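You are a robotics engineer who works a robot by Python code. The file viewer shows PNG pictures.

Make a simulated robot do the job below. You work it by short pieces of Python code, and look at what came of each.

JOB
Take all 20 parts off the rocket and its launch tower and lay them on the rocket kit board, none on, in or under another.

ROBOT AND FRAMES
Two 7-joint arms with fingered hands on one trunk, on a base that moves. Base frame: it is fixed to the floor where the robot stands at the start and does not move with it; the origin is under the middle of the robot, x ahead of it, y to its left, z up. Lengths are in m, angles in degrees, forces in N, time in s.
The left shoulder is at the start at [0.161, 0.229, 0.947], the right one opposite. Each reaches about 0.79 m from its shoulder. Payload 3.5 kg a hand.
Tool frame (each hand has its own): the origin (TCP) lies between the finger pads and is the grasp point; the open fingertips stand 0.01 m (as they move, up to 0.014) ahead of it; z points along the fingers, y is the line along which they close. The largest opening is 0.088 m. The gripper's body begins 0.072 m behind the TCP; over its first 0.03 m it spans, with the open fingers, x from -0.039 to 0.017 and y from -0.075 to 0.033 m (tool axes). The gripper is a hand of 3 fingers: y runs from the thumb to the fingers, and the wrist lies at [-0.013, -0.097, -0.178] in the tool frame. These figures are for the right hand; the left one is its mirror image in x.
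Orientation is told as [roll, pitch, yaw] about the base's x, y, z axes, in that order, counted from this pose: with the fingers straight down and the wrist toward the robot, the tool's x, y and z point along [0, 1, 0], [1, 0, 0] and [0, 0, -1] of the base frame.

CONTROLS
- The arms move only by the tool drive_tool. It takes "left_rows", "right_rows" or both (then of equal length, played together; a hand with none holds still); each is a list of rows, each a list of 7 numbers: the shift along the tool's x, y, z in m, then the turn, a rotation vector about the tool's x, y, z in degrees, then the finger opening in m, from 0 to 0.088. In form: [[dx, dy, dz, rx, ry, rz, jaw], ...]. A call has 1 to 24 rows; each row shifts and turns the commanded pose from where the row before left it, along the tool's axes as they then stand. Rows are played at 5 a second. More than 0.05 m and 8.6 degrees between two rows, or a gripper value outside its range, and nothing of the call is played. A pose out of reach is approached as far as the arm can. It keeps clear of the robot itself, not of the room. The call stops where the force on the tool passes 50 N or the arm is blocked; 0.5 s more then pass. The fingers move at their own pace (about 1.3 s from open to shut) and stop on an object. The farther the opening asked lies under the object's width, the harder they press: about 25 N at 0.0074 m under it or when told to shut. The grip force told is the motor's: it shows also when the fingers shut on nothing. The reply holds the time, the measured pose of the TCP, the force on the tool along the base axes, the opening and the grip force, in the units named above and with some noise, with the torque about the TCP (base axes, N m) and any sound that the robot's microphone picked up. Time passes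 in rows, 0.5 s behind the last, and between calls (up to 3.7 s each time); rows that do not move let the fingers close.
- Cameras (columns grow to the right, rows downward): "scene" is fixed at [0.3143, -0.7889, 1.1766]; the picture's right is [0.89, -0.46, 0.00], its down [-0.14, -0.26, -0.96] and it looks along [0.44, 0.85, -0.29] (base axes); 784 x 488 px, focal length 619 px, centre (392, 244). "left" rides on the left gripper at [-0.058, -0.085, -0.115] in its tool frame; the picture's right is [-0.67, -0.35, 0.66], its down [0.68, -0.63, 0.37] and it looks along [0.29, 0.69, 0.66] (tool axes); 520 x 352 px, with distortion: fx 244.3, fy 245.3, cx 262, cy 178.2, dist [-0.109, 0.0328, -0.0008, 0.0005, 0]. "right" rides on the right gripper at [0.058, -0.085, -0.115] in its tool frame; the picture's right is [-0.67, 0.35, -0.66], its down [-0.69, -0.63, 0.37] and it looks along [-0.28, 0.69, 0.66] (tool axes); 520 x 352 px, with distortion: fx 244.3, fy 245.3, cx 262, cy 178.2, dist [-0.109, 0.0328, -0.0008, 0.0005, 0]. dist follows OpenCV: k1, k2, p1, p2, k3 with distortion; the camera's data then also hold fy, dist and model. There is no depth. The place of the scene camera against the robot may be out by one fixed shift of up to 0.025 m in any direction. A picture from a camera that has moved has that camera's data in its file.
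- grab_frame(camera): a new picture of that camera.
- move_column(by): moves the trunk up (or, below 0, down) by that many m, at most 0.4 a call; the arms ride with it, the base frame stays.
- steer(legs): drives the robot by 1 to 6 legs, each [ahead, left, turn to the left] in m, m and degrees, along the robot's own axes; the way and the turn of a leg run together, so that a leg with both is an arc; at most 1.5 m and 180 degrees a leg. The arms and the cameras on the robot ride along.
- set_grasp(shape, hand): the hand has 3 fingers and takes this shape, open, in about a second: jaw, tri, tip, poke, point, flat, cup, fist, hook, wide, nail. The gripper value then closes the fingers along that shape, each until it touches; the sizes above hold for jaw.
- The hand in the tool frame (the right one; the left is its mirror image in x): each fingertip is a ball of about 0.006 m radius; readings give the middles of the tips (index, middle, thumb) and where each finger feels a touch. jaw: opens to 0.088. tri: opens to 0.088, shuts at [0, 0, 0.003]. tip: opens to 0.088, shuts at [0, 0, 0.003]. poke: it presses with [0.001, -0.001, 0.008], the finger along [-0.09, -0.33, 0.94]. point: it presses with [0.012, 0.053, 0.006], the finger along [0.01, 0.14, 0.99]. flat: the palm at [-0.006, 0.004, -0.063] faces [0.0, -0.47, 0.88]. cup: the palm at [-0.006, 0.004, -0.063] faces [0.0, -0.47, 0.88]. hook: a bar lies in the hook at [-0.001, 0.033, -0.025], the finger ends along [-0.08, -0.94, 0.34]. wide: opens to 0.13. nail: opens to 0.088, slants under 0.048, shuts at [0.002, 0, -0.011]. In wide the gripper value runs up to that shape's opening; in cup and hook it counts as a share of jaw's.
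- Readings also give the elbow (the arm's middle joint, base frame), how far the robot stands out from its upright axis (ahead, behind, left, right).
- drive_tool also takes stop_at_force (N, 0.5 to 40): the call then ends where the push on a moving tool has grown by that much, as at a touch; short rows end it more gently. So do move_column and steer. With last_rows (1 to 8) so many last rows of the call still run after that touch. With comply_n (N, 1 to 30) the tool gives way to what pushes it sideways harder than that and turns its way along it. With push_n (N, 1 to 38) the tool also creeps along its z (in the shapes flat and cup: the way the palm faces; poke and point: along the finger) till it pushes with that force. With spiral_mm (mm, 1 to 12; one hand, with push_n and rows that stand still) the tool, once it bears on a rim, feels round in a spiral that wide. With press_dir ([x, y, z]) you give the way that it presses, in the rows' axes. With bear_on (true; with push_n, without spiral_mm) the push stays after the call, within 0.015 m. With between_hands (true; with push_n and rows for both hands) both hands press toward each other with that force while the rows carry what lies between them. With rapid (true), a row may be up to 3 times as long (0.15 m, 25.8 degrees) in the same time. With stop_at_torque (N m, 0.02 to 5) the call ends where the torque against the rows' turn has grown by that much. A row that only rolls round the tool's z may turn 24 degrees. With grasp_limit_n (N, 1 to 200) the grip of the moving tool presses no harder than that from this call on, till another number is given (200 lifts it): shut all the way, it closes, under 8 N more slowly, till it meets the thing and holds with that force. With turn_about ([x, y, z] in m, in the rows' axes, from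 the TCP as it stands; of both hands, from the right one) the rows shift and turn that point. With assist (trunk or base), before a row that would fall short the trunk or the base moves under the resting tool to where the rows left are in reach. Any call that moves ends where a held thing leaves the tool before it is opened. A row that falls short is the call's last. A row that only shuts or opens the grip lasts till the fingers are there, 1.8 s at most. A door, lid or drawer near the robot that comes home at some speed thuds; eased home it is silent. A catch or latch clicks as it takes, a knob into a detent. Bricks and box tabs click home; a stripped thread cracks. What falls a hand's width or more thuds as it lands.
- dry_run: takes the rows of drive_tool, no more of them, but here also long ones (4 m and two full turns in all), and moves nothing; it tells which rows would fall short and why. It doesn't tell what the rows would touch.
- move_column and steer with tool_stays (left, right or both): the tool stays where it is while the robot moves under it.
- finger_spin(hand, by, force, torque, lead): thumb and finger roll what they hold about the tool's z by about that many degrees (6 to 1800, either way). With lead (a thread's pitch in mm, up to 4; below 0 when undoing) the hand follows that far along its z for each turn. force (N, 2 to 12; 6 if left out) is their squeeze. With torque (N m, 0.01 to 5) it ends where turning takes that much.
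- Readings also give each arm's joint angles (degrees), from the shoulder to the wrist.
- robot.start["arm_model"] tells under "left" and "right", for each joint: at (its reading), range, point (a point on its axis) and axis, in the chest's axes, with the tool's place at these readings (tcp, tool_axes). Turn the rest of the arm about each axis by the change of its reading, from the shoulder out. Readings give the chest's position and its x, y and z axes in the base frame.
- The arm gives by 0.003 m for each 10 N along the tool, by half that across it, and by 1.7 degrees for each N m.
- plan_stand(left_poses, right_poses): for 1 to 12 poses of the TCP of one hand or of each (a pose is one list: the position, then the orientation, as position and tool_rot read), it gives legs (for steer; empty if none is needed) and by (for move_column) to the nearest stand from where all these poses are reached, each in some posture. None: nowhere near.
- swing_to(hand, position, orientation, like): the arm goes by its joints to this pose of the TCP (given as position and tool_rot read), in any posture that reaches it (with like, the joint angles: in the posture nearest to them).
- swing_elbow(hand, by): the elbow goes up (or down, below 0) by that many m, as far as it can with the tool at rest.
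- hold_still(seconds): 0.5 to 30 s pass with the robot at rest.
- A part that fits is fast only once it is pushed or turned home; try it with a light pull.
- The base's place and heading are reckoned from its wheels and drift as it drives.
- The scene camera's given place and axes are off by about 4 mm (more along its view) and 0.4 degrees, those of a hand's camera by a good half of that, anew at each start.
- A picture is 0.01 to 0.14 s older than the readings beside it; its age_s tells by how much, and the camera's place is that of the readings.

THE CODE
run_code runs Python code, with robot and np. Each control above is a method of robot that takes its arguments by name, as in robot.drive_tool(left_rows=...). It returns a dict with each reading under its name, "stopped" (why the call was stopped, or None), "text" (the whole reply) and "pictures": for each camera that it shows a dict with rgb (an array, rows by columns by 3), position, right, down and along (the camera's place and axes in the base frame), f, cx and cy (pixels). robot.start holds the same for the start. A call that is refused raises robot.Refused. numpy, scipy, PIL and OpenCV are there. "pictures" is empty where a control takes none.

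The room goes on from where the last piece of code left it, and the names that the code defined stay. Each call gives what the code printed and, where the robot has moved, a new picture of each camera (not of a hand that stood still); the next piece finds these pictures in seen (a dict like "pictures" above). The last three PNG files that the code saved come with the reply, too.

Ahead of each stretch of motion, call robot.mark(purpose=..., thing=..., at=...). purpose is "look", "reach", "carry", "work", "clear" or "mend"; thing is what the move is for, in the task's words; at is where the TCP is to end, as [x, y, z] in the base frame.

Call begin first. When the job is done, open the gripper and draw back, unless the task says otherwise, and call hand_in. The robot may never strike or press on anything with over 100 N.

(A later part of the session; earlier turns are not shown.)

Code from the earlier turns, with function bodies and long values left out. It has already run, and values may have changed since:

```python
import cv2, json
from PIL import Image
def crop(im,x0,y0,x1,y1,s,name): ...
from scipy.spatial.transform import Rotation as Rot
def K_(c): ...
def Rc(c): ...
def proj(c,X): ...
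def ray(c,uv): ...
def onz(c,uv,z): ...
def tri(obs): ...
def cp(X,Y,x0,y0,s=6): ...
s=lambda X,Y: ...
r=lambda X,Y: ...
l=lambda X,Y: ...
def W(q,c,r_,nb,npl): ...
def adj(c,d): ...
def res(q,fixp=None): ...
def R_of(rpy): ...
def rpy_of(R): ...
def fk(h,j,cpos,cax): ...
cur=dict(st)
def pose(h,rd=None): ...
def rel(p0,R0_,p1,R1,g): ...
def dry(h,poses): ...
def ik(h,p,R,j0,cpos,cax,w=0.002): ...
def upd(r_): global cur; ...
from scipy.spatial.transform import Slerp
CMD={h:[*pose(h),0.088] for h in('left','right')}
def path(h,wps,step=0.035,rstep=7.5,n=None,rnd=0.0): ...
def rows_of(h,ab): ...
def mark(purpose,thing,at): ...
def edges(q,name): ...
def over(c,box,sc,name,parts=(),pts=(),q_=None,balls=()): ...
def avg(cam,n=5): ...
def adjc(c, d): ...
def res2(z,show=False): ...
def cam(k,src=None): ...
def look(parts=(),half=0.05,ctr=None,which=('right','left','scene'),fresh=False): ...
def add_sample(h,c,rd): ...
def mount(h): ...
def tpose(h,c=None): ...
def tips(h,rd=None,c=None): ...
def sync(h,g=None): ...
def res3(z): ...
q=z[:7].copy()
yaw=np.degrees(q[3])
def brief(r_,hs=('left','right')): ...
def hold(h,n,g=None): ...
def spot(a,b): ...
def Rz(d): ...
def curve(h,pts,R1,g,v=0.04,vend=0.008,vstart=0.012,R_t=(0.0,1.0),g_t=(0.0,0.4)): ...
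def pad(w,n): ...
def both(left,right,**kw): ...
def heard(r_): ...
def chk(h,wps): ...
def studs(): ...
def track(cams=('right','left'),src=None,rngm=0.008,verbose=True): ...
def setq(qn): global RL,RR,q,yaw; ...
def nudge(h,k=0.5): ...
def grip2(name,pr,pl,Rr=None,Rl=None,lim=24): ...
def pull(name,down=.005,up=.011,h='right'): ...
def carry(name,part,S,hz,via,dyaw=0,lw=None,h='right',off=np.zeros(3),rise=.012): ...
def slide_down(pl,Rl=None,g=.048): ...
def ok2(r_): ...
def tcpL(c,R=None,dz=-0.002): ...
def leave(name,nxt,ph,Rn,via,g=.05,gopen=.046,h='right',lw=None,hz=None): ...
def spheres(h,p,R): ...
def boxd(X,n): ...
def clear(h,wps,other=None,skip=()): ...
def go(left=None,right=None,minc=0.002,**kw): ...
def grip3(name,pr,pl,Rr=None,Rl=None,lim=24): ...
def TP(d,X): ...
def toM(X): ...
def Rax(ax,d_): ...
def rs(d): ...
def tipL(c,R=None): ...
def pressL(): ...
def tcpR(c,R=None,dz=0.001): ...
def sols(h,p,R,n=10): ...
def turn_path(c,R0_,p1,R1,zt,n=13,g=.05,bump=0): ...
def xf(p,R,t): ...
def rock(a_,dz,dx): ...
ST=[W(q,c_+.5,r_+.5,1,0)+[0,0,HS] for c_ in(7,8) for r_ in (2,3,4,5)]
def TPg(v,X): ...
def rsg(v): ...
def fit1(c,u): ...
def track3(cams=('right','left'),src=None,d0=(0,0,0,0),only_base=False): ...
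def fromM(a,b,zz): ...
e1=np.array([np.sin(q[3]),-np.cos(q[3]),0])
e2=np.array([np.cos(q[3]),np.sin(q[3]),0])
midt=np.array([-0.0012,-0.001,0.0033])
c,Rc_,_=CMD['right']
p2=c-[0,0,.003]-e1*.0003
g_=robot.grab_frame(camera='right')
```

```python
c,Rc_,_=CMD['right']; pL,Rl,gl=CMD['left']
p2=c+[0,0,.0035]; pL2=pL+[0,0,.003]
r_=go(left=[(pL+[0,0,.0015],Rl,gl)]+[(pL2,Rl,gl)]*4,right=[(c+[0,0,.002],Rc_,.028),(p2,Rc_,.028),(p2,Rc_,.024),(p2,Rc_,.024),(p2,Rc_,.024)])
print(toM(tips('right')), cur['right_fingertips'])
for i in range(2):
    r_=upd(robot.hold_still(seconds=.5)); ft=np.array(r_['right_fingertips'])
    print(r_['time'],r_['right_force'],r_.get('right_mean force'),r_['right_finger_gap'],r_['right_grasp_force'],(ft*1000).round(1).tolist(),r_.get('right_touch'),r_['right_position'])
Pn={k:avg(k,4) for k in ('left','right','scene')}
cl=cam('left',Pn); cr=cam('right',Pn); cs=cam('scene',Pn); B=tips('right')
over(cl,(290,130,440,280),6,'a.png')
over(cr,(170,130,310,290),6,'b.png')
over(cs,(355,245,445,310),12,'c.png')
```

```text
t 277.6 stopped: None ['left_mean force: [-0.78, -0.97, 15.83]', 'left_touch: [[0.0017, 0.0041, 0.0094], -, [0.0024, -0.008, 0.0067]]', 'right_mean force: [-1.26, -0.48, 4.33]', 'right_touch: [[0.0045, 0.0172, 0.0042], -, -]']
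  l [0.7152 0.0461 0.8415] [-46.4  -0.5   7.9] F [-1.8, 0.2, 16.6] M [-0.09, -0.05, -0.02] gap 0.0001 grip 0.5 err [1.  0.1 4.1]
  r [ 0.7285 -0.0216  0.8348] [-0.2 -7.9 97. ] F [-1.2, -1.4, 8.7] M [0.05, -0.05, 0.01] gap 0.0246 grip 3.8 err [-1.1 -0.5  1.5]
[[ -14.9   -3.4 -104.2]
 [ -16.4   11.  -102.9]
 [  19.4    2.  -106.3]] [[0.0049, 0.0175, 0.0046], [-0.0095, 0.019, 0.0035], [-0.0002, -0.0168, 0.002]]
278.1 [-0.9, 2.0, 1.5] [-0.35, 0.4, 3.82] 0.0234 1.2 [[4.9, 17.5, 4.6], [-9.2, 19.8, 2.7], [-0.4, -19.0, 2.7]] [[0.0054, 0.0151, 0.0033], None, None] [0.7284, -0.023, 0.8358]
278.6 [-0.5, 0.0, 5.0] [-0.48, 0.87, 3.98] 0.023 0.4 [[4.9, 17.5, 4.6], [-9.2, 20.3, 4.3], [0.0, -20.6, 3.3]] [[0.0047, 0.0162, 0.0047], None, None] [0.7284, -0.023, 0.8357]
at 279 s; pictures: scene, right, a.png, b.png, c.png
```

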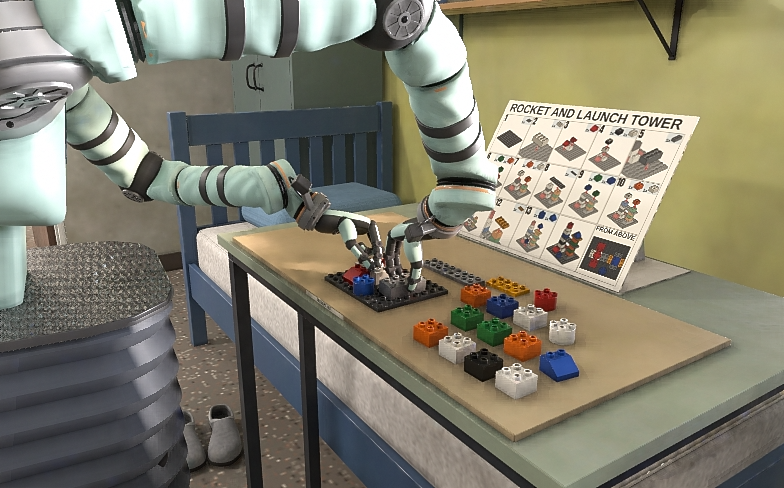

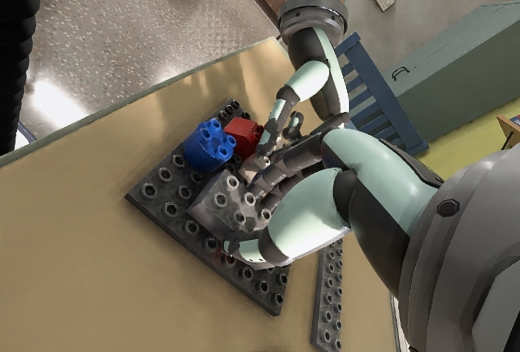

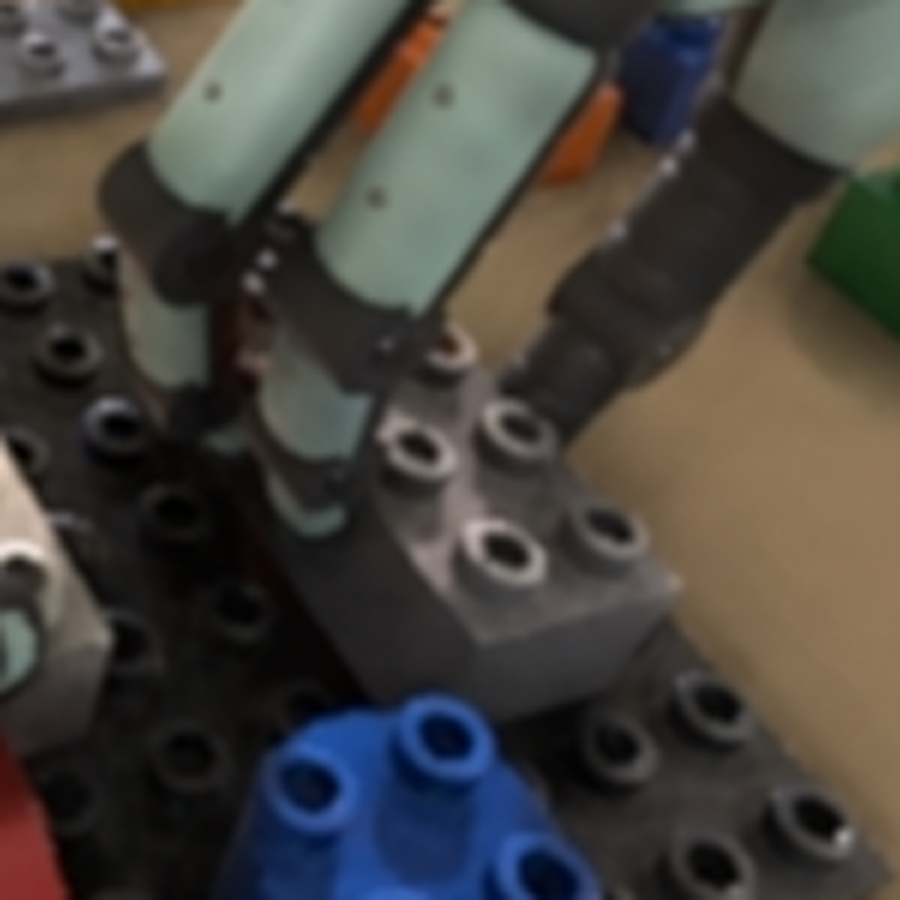

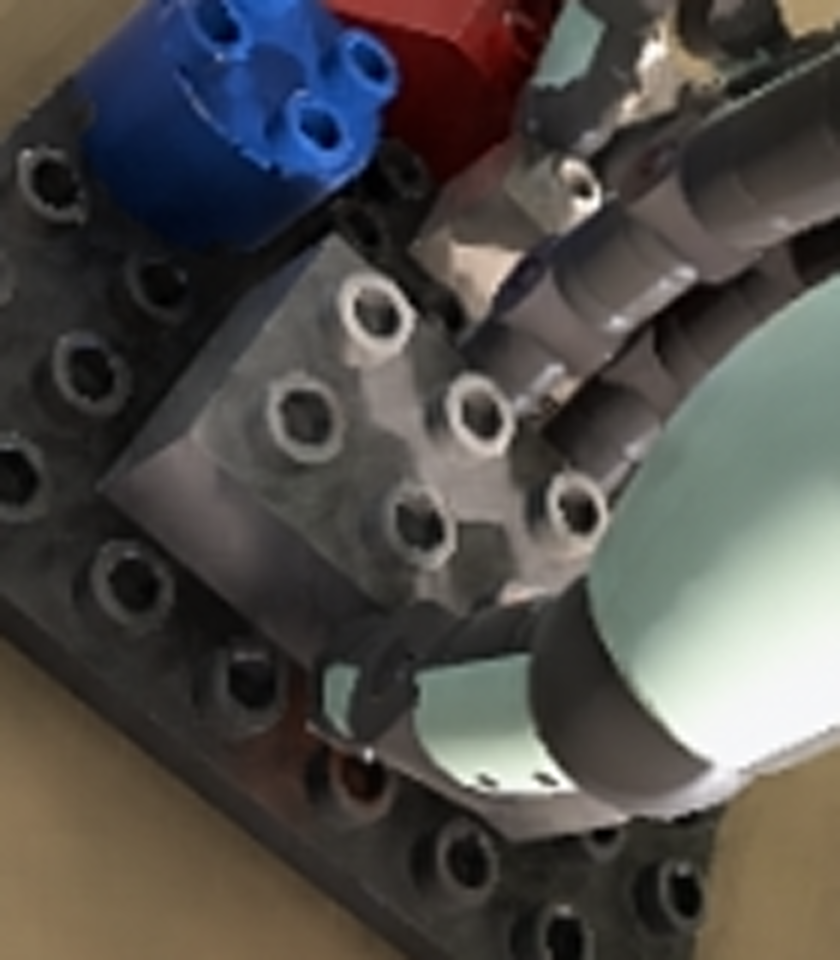

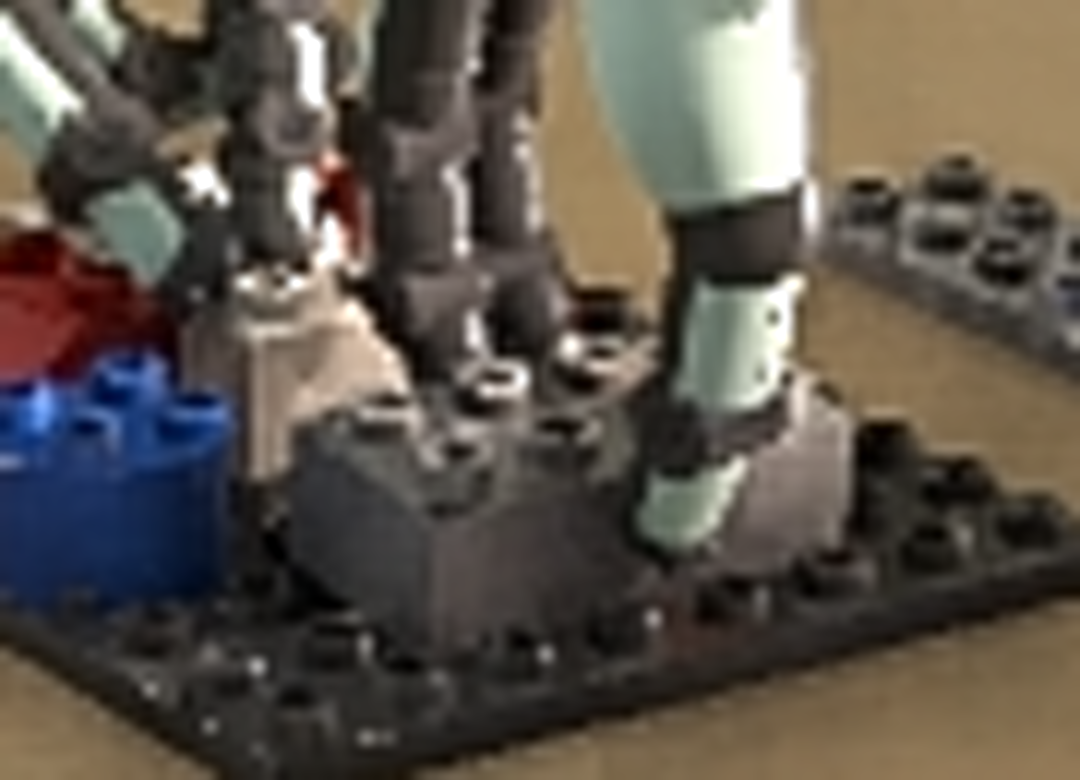

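```python
fr=[robot.grab_frame(camera='right')['pictures']['right'] for i in range(8)]
print([f.get('age_s') for f in fr])
A=np.array([f['rgb'][130:290,170:310].astype(float) for f in fr])
sd=A.mean(3).std(0)
fl=[robot.grab_frame(camera='left')['pictures']['left'] for i in range(8)]
Bf=np.array([f['rgb'][130:290,290:430].astype(float) for f in fl]); sd2=Bf.mean(3).std(0)
im=np.hstack([A[0],np.repeat(np.clip(sd*12,0,255)[...,None],3,2),Bf[0],np.repeat(np.clip(sd2*12,0,255)[...,None],3,2)]).astype(np.uint8)
Image.fromarray(cv2.resize(im,None,fx=3,fy=3,interpolation=cv2.INTER_CUBIC)).save('a.png')
print(sd.max(),sd2.max())
for k in ('rd1','rd2','save','ks'):
    print(k,str(globals()[k])[:600])
```

```text
[0.03, 0.03, 0.03, 0.03, 0.03, 0.03, 0.03, 0.03]
12.618053644591058 10.747092630102344
rd1 {'stopped': None, 'text': "time: 9.1\nleft_position: [0.7019, 0.1187, 0.9639]\nleft_tool_rot: [-75.0, 0.0, 7.7]\nleft_force: [0.6, -0.9, 1.1]\nleft_moment: [0.01, 0.0, 0.01]\nleft_finger_gap: 0.0609\nleft_grasp_force: 0.0\nleft_shape: jaw\nleft_fingertips: [[-0.005, 0.0365, 0.0031], [0.0094, 0.0372, 0.0025], [0.0003, -0.0377, 0.0018]]\nleft_joint angles: [27.7, 61.1, -38.2, 118.7, 33.1, -15.0, 115.1]\nleft_elbow: [0.3809, 0.4857, 1.019]\nright_position: [0.7127, 0.0555, 1.0226]\nright_tool_rot: [14.7, -0.2, 7.2]\nright_force: [0.3, -0.2, 0.4]\nright_moment: [0.01, 0.0, 0.0]\nright_finger_gap: 
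rd2 {'stopped': None, 'text': "time: 10.7\nleft_position: [0.7179, 0.0612, 0.9461]\nleft_tool_rot: [-75.1, 0.1, 7.0]\nleft_force: [0.0, -0.1, -0.3]\nleft_moment: [0.0, -0.05, 0.0]\nleft_finger_gap: 0.0516\nleft_grasp_force: 0.2\nleft_shape: jaw\nleft_fingertips: [[-0.0058, 0.0309, 0.003], [0.0092, 0.0323, 0.0025], [-0.0007, -0.0326, 0.002]]\nleft_joint angles: [32.0, 49.4, -41.8, 113.4, 28.8, -20.7, 115.8]\nleft_elbow: [0.4086, 0.4403, 0.9791]\nright_position: [0.716, 0.0628, 0.9676]\nright_tool_rot: [15.1, 0.3, 7.8]\nright_force: [0.1, 0.7, 0.2]\nright_moment: [-0.01, 0.01, -0.01]\nright_finger_g
save [array([0.69859018, 0.08176592, 0.82228153]), array([[-9.25144167e-02,  9.84642621e-01,  1.48054015e-01],
       [ 5.21781093e-01,  1.74582098e-01, -8.35024300e-01],
       [-8.48048096e-01,  5.55111512e-17, -5.29919264e-01]]), 0]
ks []
at 279 s; pictures: a.png
```

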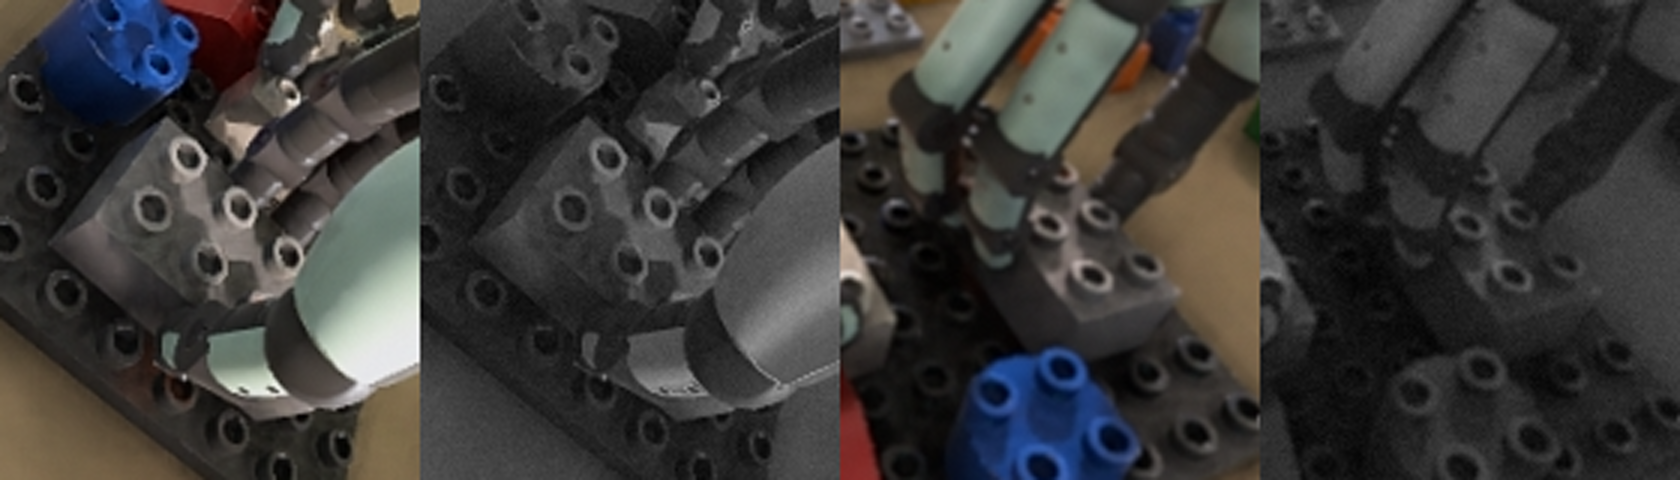

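```python
pc,Rc_,_=CMD['right']; piv=fromM(15.5,0,-120)
wr=[]
for f_ in (.2,.4,.6,.8,1.):
    Q=Rax(e2,11*f_); wr.append((piv+Q@(pc-piv)+e1*.003*min(1,2*f_),Q@Rc_,.024))
print(chk('right',wr),toM(wr[-1][0]),toM(pc))
mark('work','grey 2x4 brick, peel it off',wr[-1][0])
r_=go(right=wr,stop_at_force=12)
print(toM(tips('right')), cur['right_fingertips'])
Pn={k:avg(k,4) for k in ('left','right','scene')}
cl=cam('left',Pn); cr=cam('right',Pn); cs=cam('scene',Pn); B=tips('right')
over(cl,(290,130,440,280),6,'a.png')
over(cr,(170,130,310,290),6,'b.png')
over(cs,(355,245,445,310),12,'c.png')
```

```text
[13, 15, 16, 18, 19] [[   9.     2.8 -101.4]] [[   2.7    2.8 -103.6]]
t 280.1 stopped: None ['left_touch: [[0.002, 0.0042, 0.0087], -, [0.0025, -0.0075, 0.0074]]']
  l [0.715  0.0462 0.8415] [-46.4  -0.6   7.9] F [-1.9, -0.6, 16.3] M [-0.08, -0.09, -0.04] gap 0.0001 grip 0.1 err [0.9 0.2 4.1]
  r [ 0.7285 -0.0267  0.84  ] [ -0.4 -19.2  97. ] F [-1.4, -1.9, 17.7] M [0.23, -0.03, -0.04] gap 0.0223 grip 2.4 err [-1.9  0.8  4.6]
[[  -8.6   -4.   -94.3]
 [ -11.9    9.8  -94.5]
 [  18.     0.4 -101.7]] [[0.0049, 0.0166, 0.003], [-0.0089, 0.0196, 0.0044], [0.0007, -0.011, 0.0013]]
at 280 s; pictures: scene, right, a.png, b.png, c.png
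```

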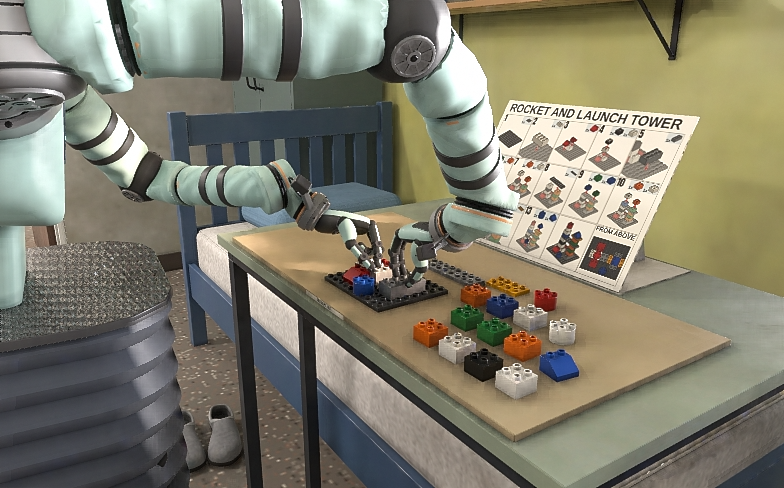

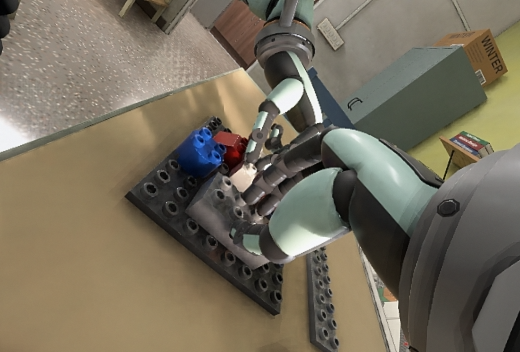

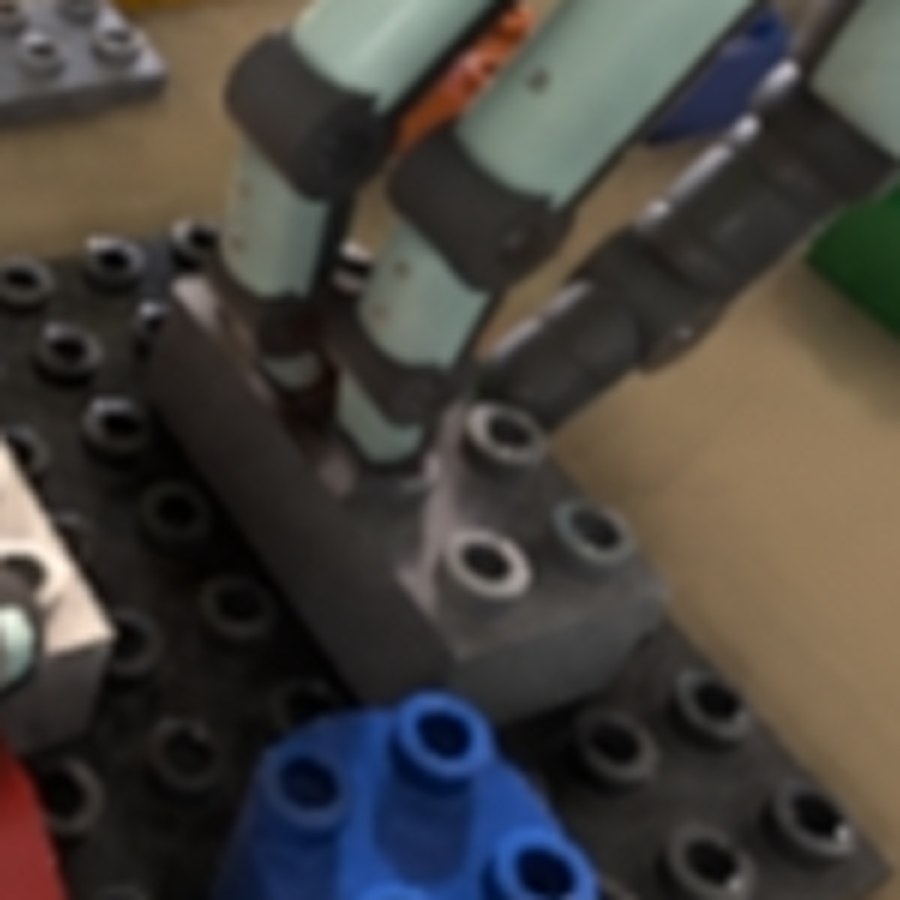

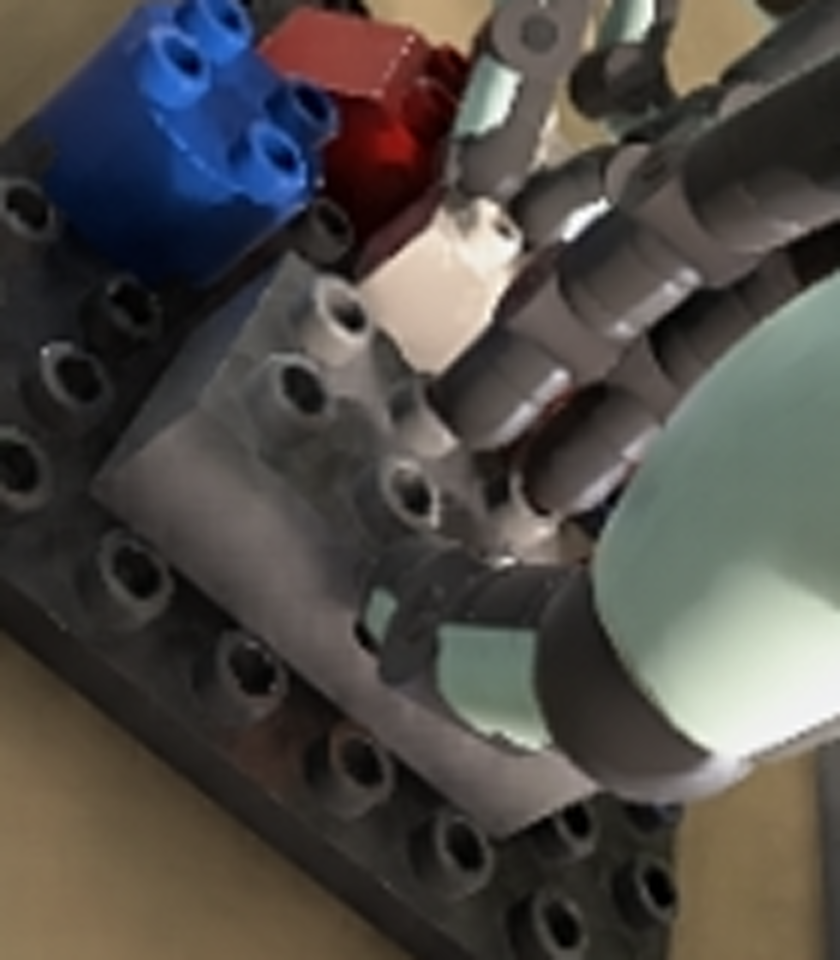

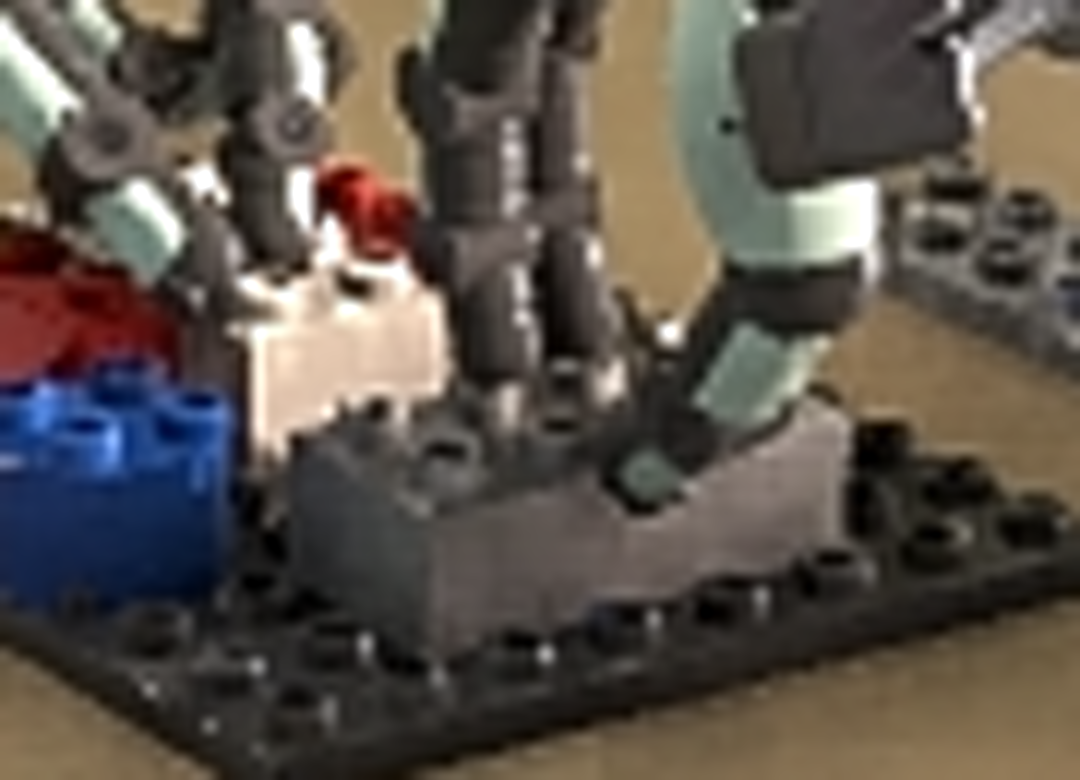

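```python
r_=upd(robot.hold_still(seconds=.5)); ft=np.array(r_['right_fingertips'])
print(r_['time'],r_['right_force'],r_.get('right_mean force'),r_['right_finger_gap'],r_['right_grasp_force'],(ft*1000).round(1).tolist(),r_.get('right_touch'),r_['right_position'])
pc,Rc_,_=CMD['right']
Rg=Rax(e2,6)@R_of([0,0,yaw+90.4]); p2=fromM(3,2,-82)
mark('mend','grey 2x4 brick',p2)
r_=go(right=[(pc+[0,0,.008],Rc_,.024),(p2,Rg,.024),(p2,Rg,.024),(p2,Rg,.024)],rstep=8.5)
print(toM(tips('right')), cur['right_fingertips'])
Pn={k:avg(k,4) for k in ('left','right','scene')}
cl=cam('left',Pn); cr=cam('right',Pn); cs=cam('scene',Pn); B=tips('right')
over(cl,(290,130,440,280),6,'a.png')
over(cr,(150,140,300,300),6,'b.png')
over(cs,(355,245,445,310),12,'c.png')
```

```text
280.6 [-1.1, 1.5, 5.4] [-0.61, 1.77, 6.69] 0.024 0.1 [[5.2, 17.8, 3.2], [-8.8, 19.6, 3.0], [-0.1, -16.0, 1.5]] [[0.0049, 0.0182, 0.0063], [-0.0085, 0.0178, 0.0048], None] [0.7282, -0.0285, 0.8383]
t 281.3 stopped: stopped in row 1 (right hand): the held thing left the tool; the commanded pose is now the measured one ['left_touch: [[0.0028, 0.0052, 0.0091], -, [0.0029, -0.0069, 0.0063]]', 'right_touch: [[0.0065, 0.0186, 0.008], [-0.0096, 0.019, 0.0046], -]', 'stopped in row 1 (right hand): the held thing left the tool; the commanded pose is now the measured one']
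  l [0.715  0.0465 0.8428] [-46.7  -0.4   7.9] F [-1.6, -1.3, 3.3] M [0.0, -0.02, 0.01] gap 0.0001 grip 0.7 err [0.9 0.5 5.4]
  r [ 0.7318 -0.0266  0.8382] [ -0.4 -19.3  97. ] F [0.6, 1.1, 1.6] M [0.07, -0.01, -0.02] gap 0.0244 grip 0.1 err [0. 0. 0.]
[[  -9.5   -1.   -95.8]
 [ -11.2   13.   -95. ]
 [  23.9    4.4 -107.7]] [[0.0052, 0.0178, 0.0032], [-0.0088, 0.0196, 0.003], [0.0001, -0.0177, 0.0034]]
at 281 s; pictures: scene, a.png, b.png, c.png
```

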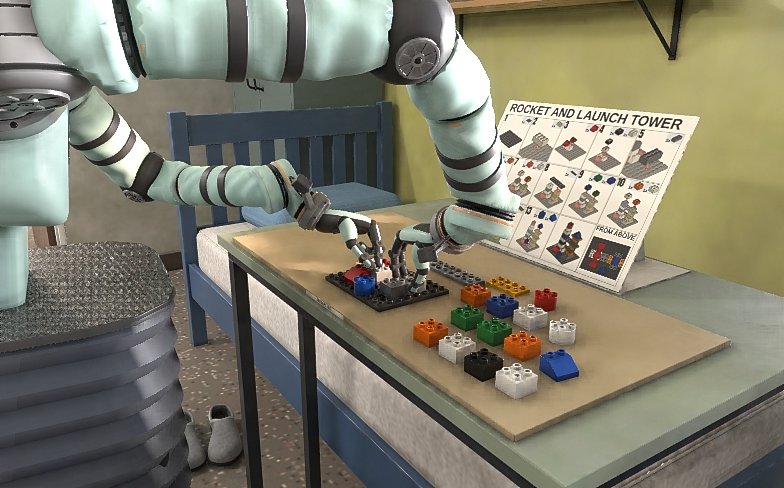

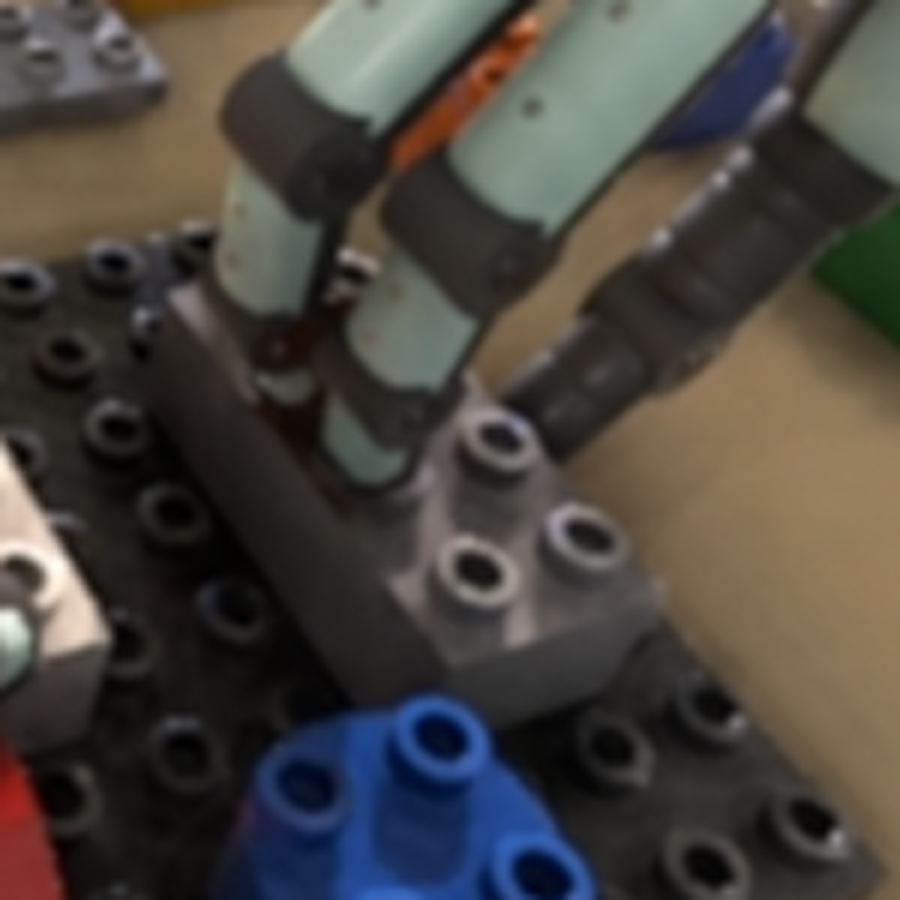

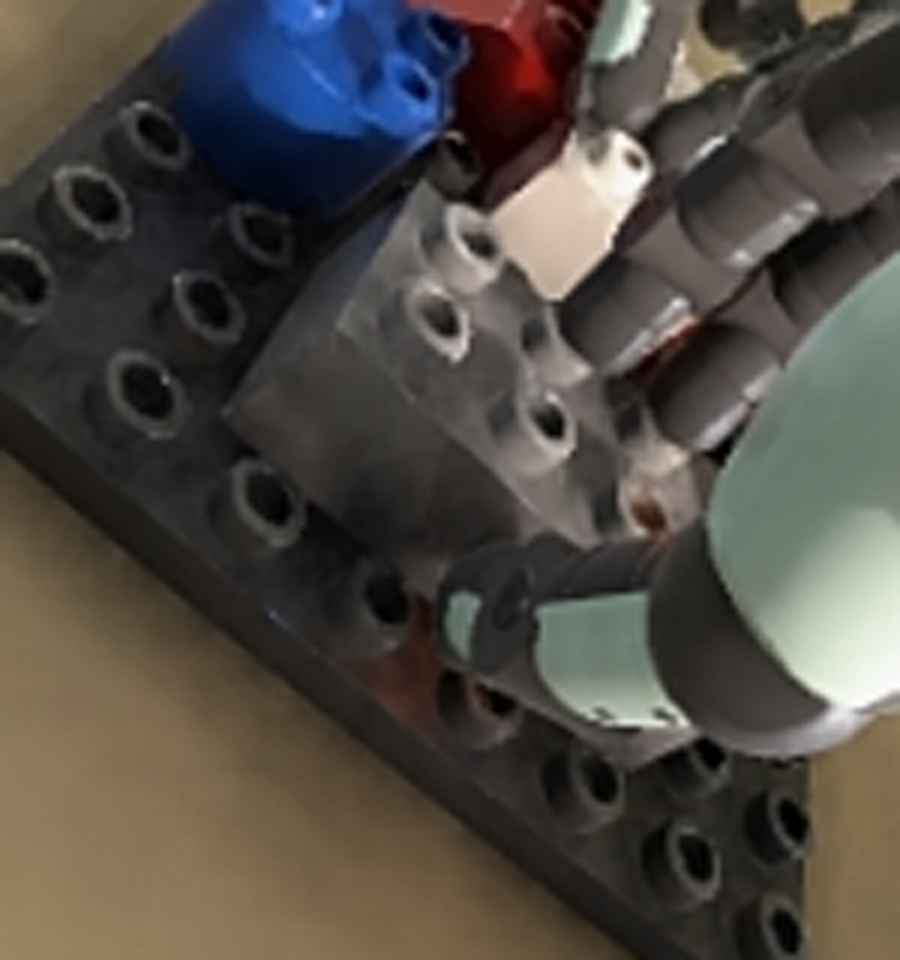

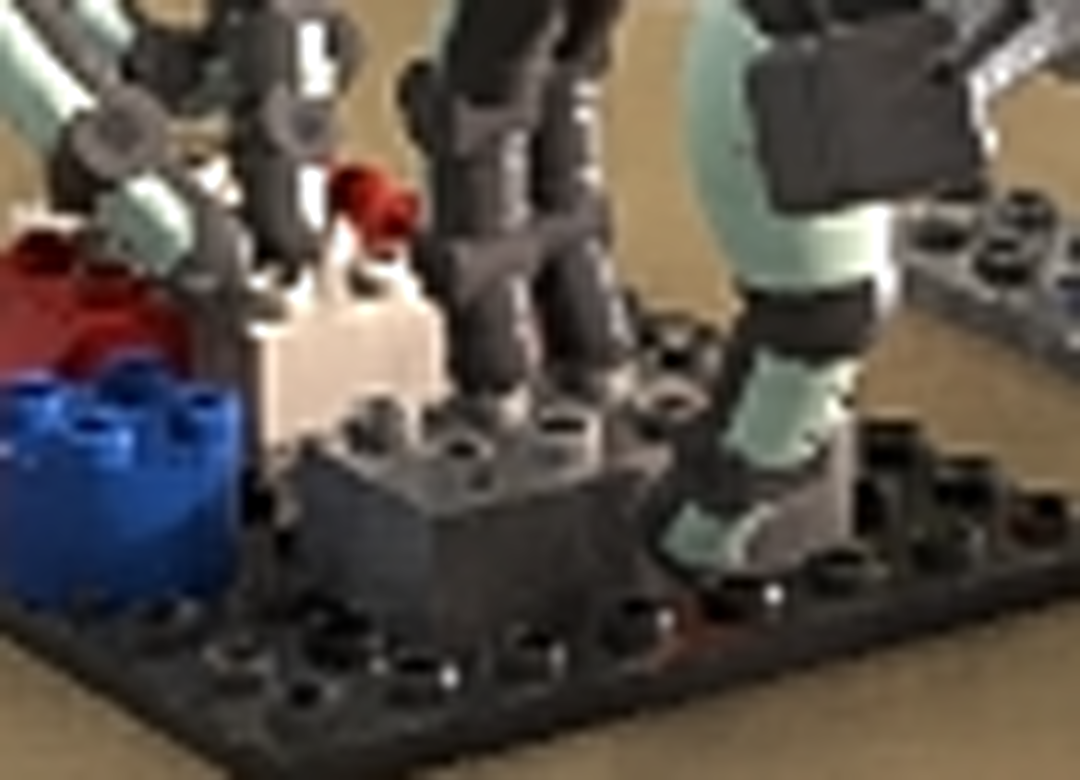

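```python
sync('left',.003)
B=np.r_[tips('right'),tips('left')]
over(cl,(290,130,440,280),7,'a.png',['grey24'],balls=B,pts=ST)
over(cr,(150,140,300,300),7,'b.png',['grey24'],balls=B,pts=ST)
over(cs,(355,245,445,310),14,'c.png',['grey24'],balls=B,pts=ST)
print(toM(B))
```

```text
[[  -9.5   -1.   -95.8]
 [ -11.2   13.   -95. ]
 [  23.9    4.4 -107.7]
 [ -62.9    0.5  -94.8]
 [-100.8   -8.   -71.1]
 [ -63.5  -11.9  -95.5]]
at 281 s; pictures: a.png, b.png, c.png
```

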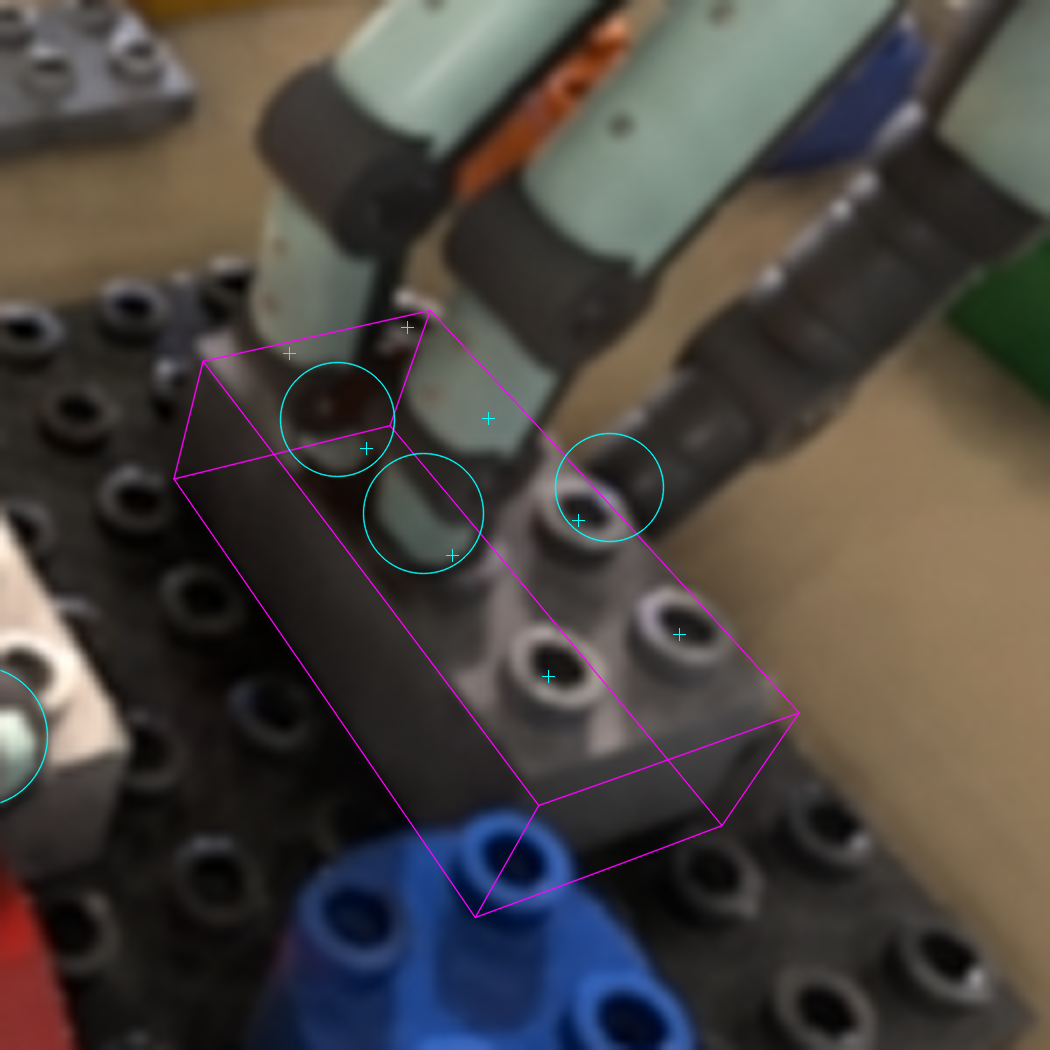

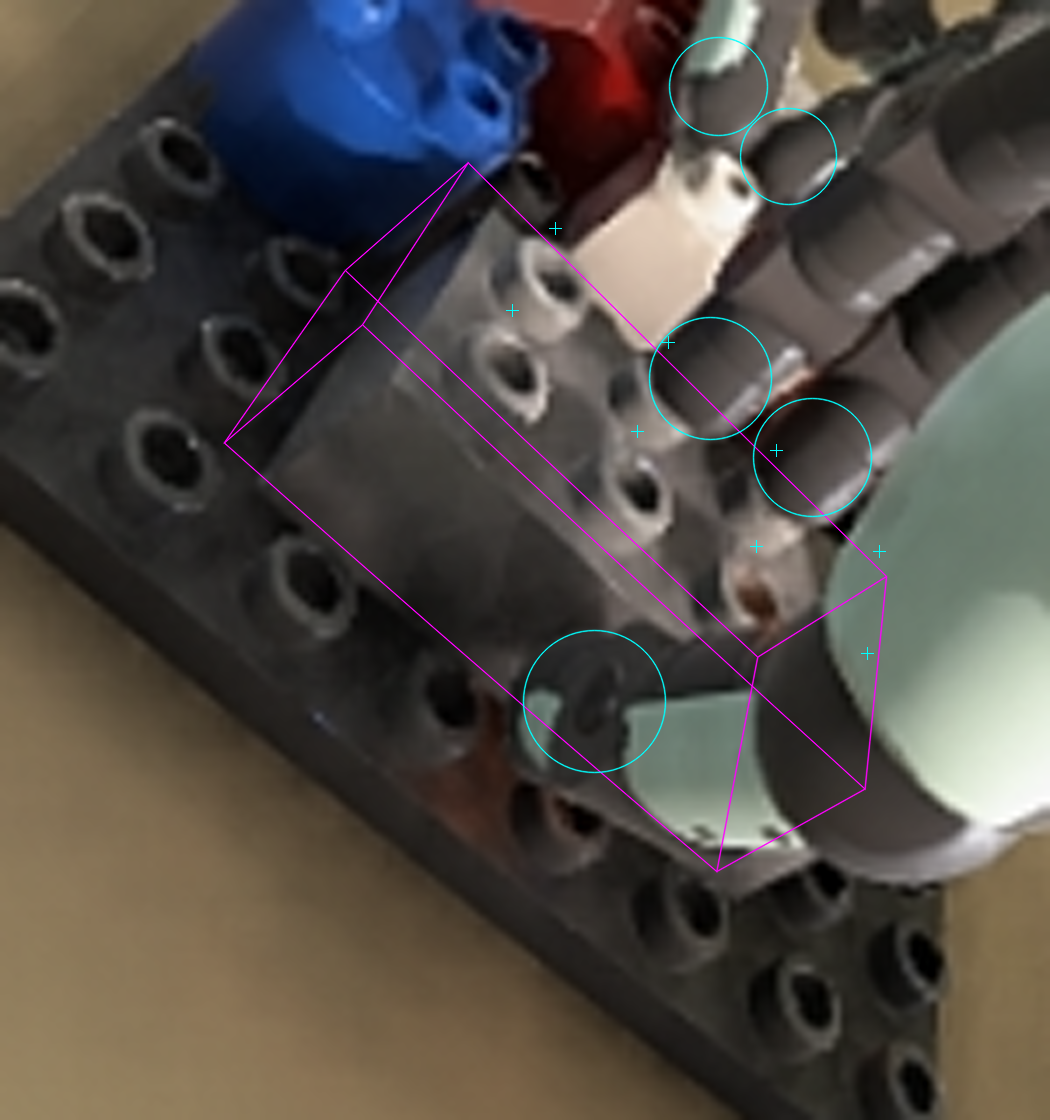

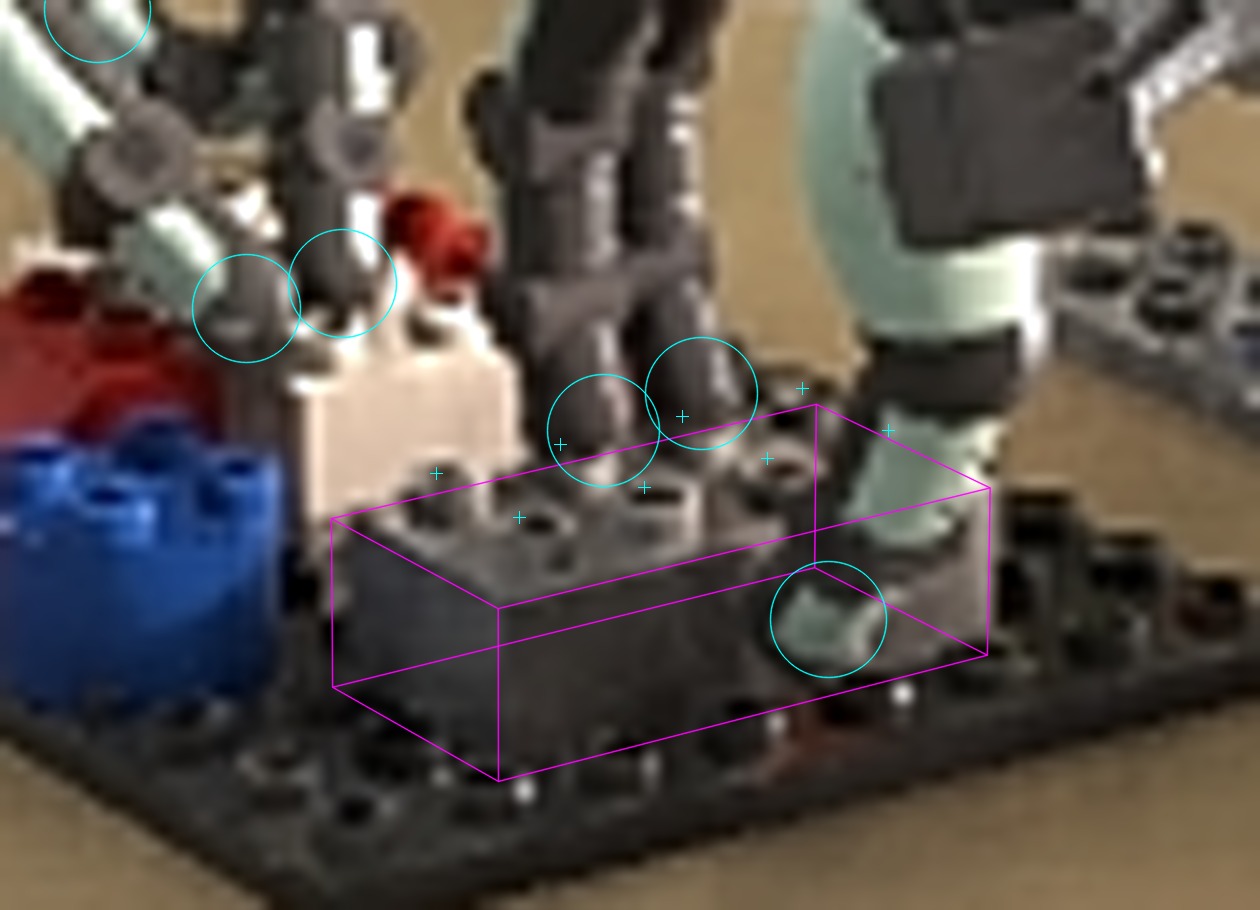

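```python
ql=track(['left'],Pn,.006); qs=track(['scene'],Pn,.006); qr=track(['right'],Pn,.008)
setq(np.r_[(2*ql[:2]+qs[:2])/3,q[2],(ql[3]+qs[3])/2,q[4:]])
e1=np.array([np.sin(q[3]),-np.cos(q[3]),0]); e2=np.array([np.cos(q[3]),np.sin(q[3]),0])
Rg=Rax(e2,2)@R_of([0,0,yaw+90.4])
pg=fromM(1.5,19.5,-109)-Rg@midt
c,Rc_,_=CMD['right']; sl=Slerp([0,1],Rot.from_matrix([Rc_,Rg]))
top=pg+[0,0,.019]
print(toM(c),toM(top),toM(pg))
wr=[(c+[0,0,.005],Rc_,.042),((c+top)/2+[0,0,.006],sl(.45).as_matrix(),.042),(top+[0,0,.001],sl(.9).as_matrix(),.042),(top,Rg,.042),(pg+[0,0,.011],Rg,.042),(pg+[0,0,.004],Rg,.042),(pg,Rg,.042),(pg,Rg,.042)]
print(chk('right',wr))
pL,Rl,gl=CMD['left']
wl=[(pL-[0,0,.009*f_],Rl,gl) for f_ in (0,0,0,.2,.45,.7,.9,1)]
mark('mend','grey 2x4 brick',pg)
r_=go(left=wl,right=wr,rstep=8.5)
print(toM(tips('right')))
Pn={k:avg(k,4) for k in ('left','right','scene')}
cl=cam('left',Pn); cr=cam('right',Pn); cs=cam('scene',Pn); B=tips('right')
over(cl,(290,130,440,280),6,'a.png',['grey24'],balls=B)
over(cr,(150,130,310,290),6,'b.png',balls=B)
over(cs,(355,245,445,310),12,'c.png',['grey24'],balls=B)
```

```text
track ['left'] [1.8 0.9] -0.01 score 23.9 at0 6.8
track ['scene'] [ 0.7 -0.9] 0.09 score 12.9 at0 9.5
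track ['right'] [ 3.6 -3.7] 0.46 score 13.7 at0 1.7
[[  8.5   2.8 -98.7]] [[  0.6  18.3 -86.7]] [[   0.6   18.3 -105.7]]
[19, 14, 9, 8, 8, 8, 8, 8]
  clearance left (np.float64(0.012), 'white24', 7, 7) (np.float64(0.05), 'hand', [7, 7], 6)
  clearance right (np.float64(0.031), 'grey24', 7, 7) (np.float64(0.05), 'hand', [7, 7], 6)
t 283.0 stopped: None ['left_touch: [[0.0016, 0.0039, 0.0078], -, [0.0016, -0.01, 0.008]]']
  l [0.7157 0.0486 0.8417] [-47.   -0.9   7.9] F [1.0, 0.7, 24.2] M [-0.07, -0.04, 0.03] gap 0.0001 grip 0.2 err [0.7 2.1 8. ]
  r [ 0.7444 -0.0188  0.8302] [-0.  -2.  96.9] F [-1.0, -0.1, -0.1] M [0.04, 0.02, 0.01] gap 0.041 grip 0.0 err [-1.9 -1.7 -1. ]
[[ -25.4   11.2 -108.9]
 [ -24.9   25.3 -109.7]
 [  29.3   16.5 -110.6]]
at 283 s; pictures: scene, right, a.png, b.png, c.png
```

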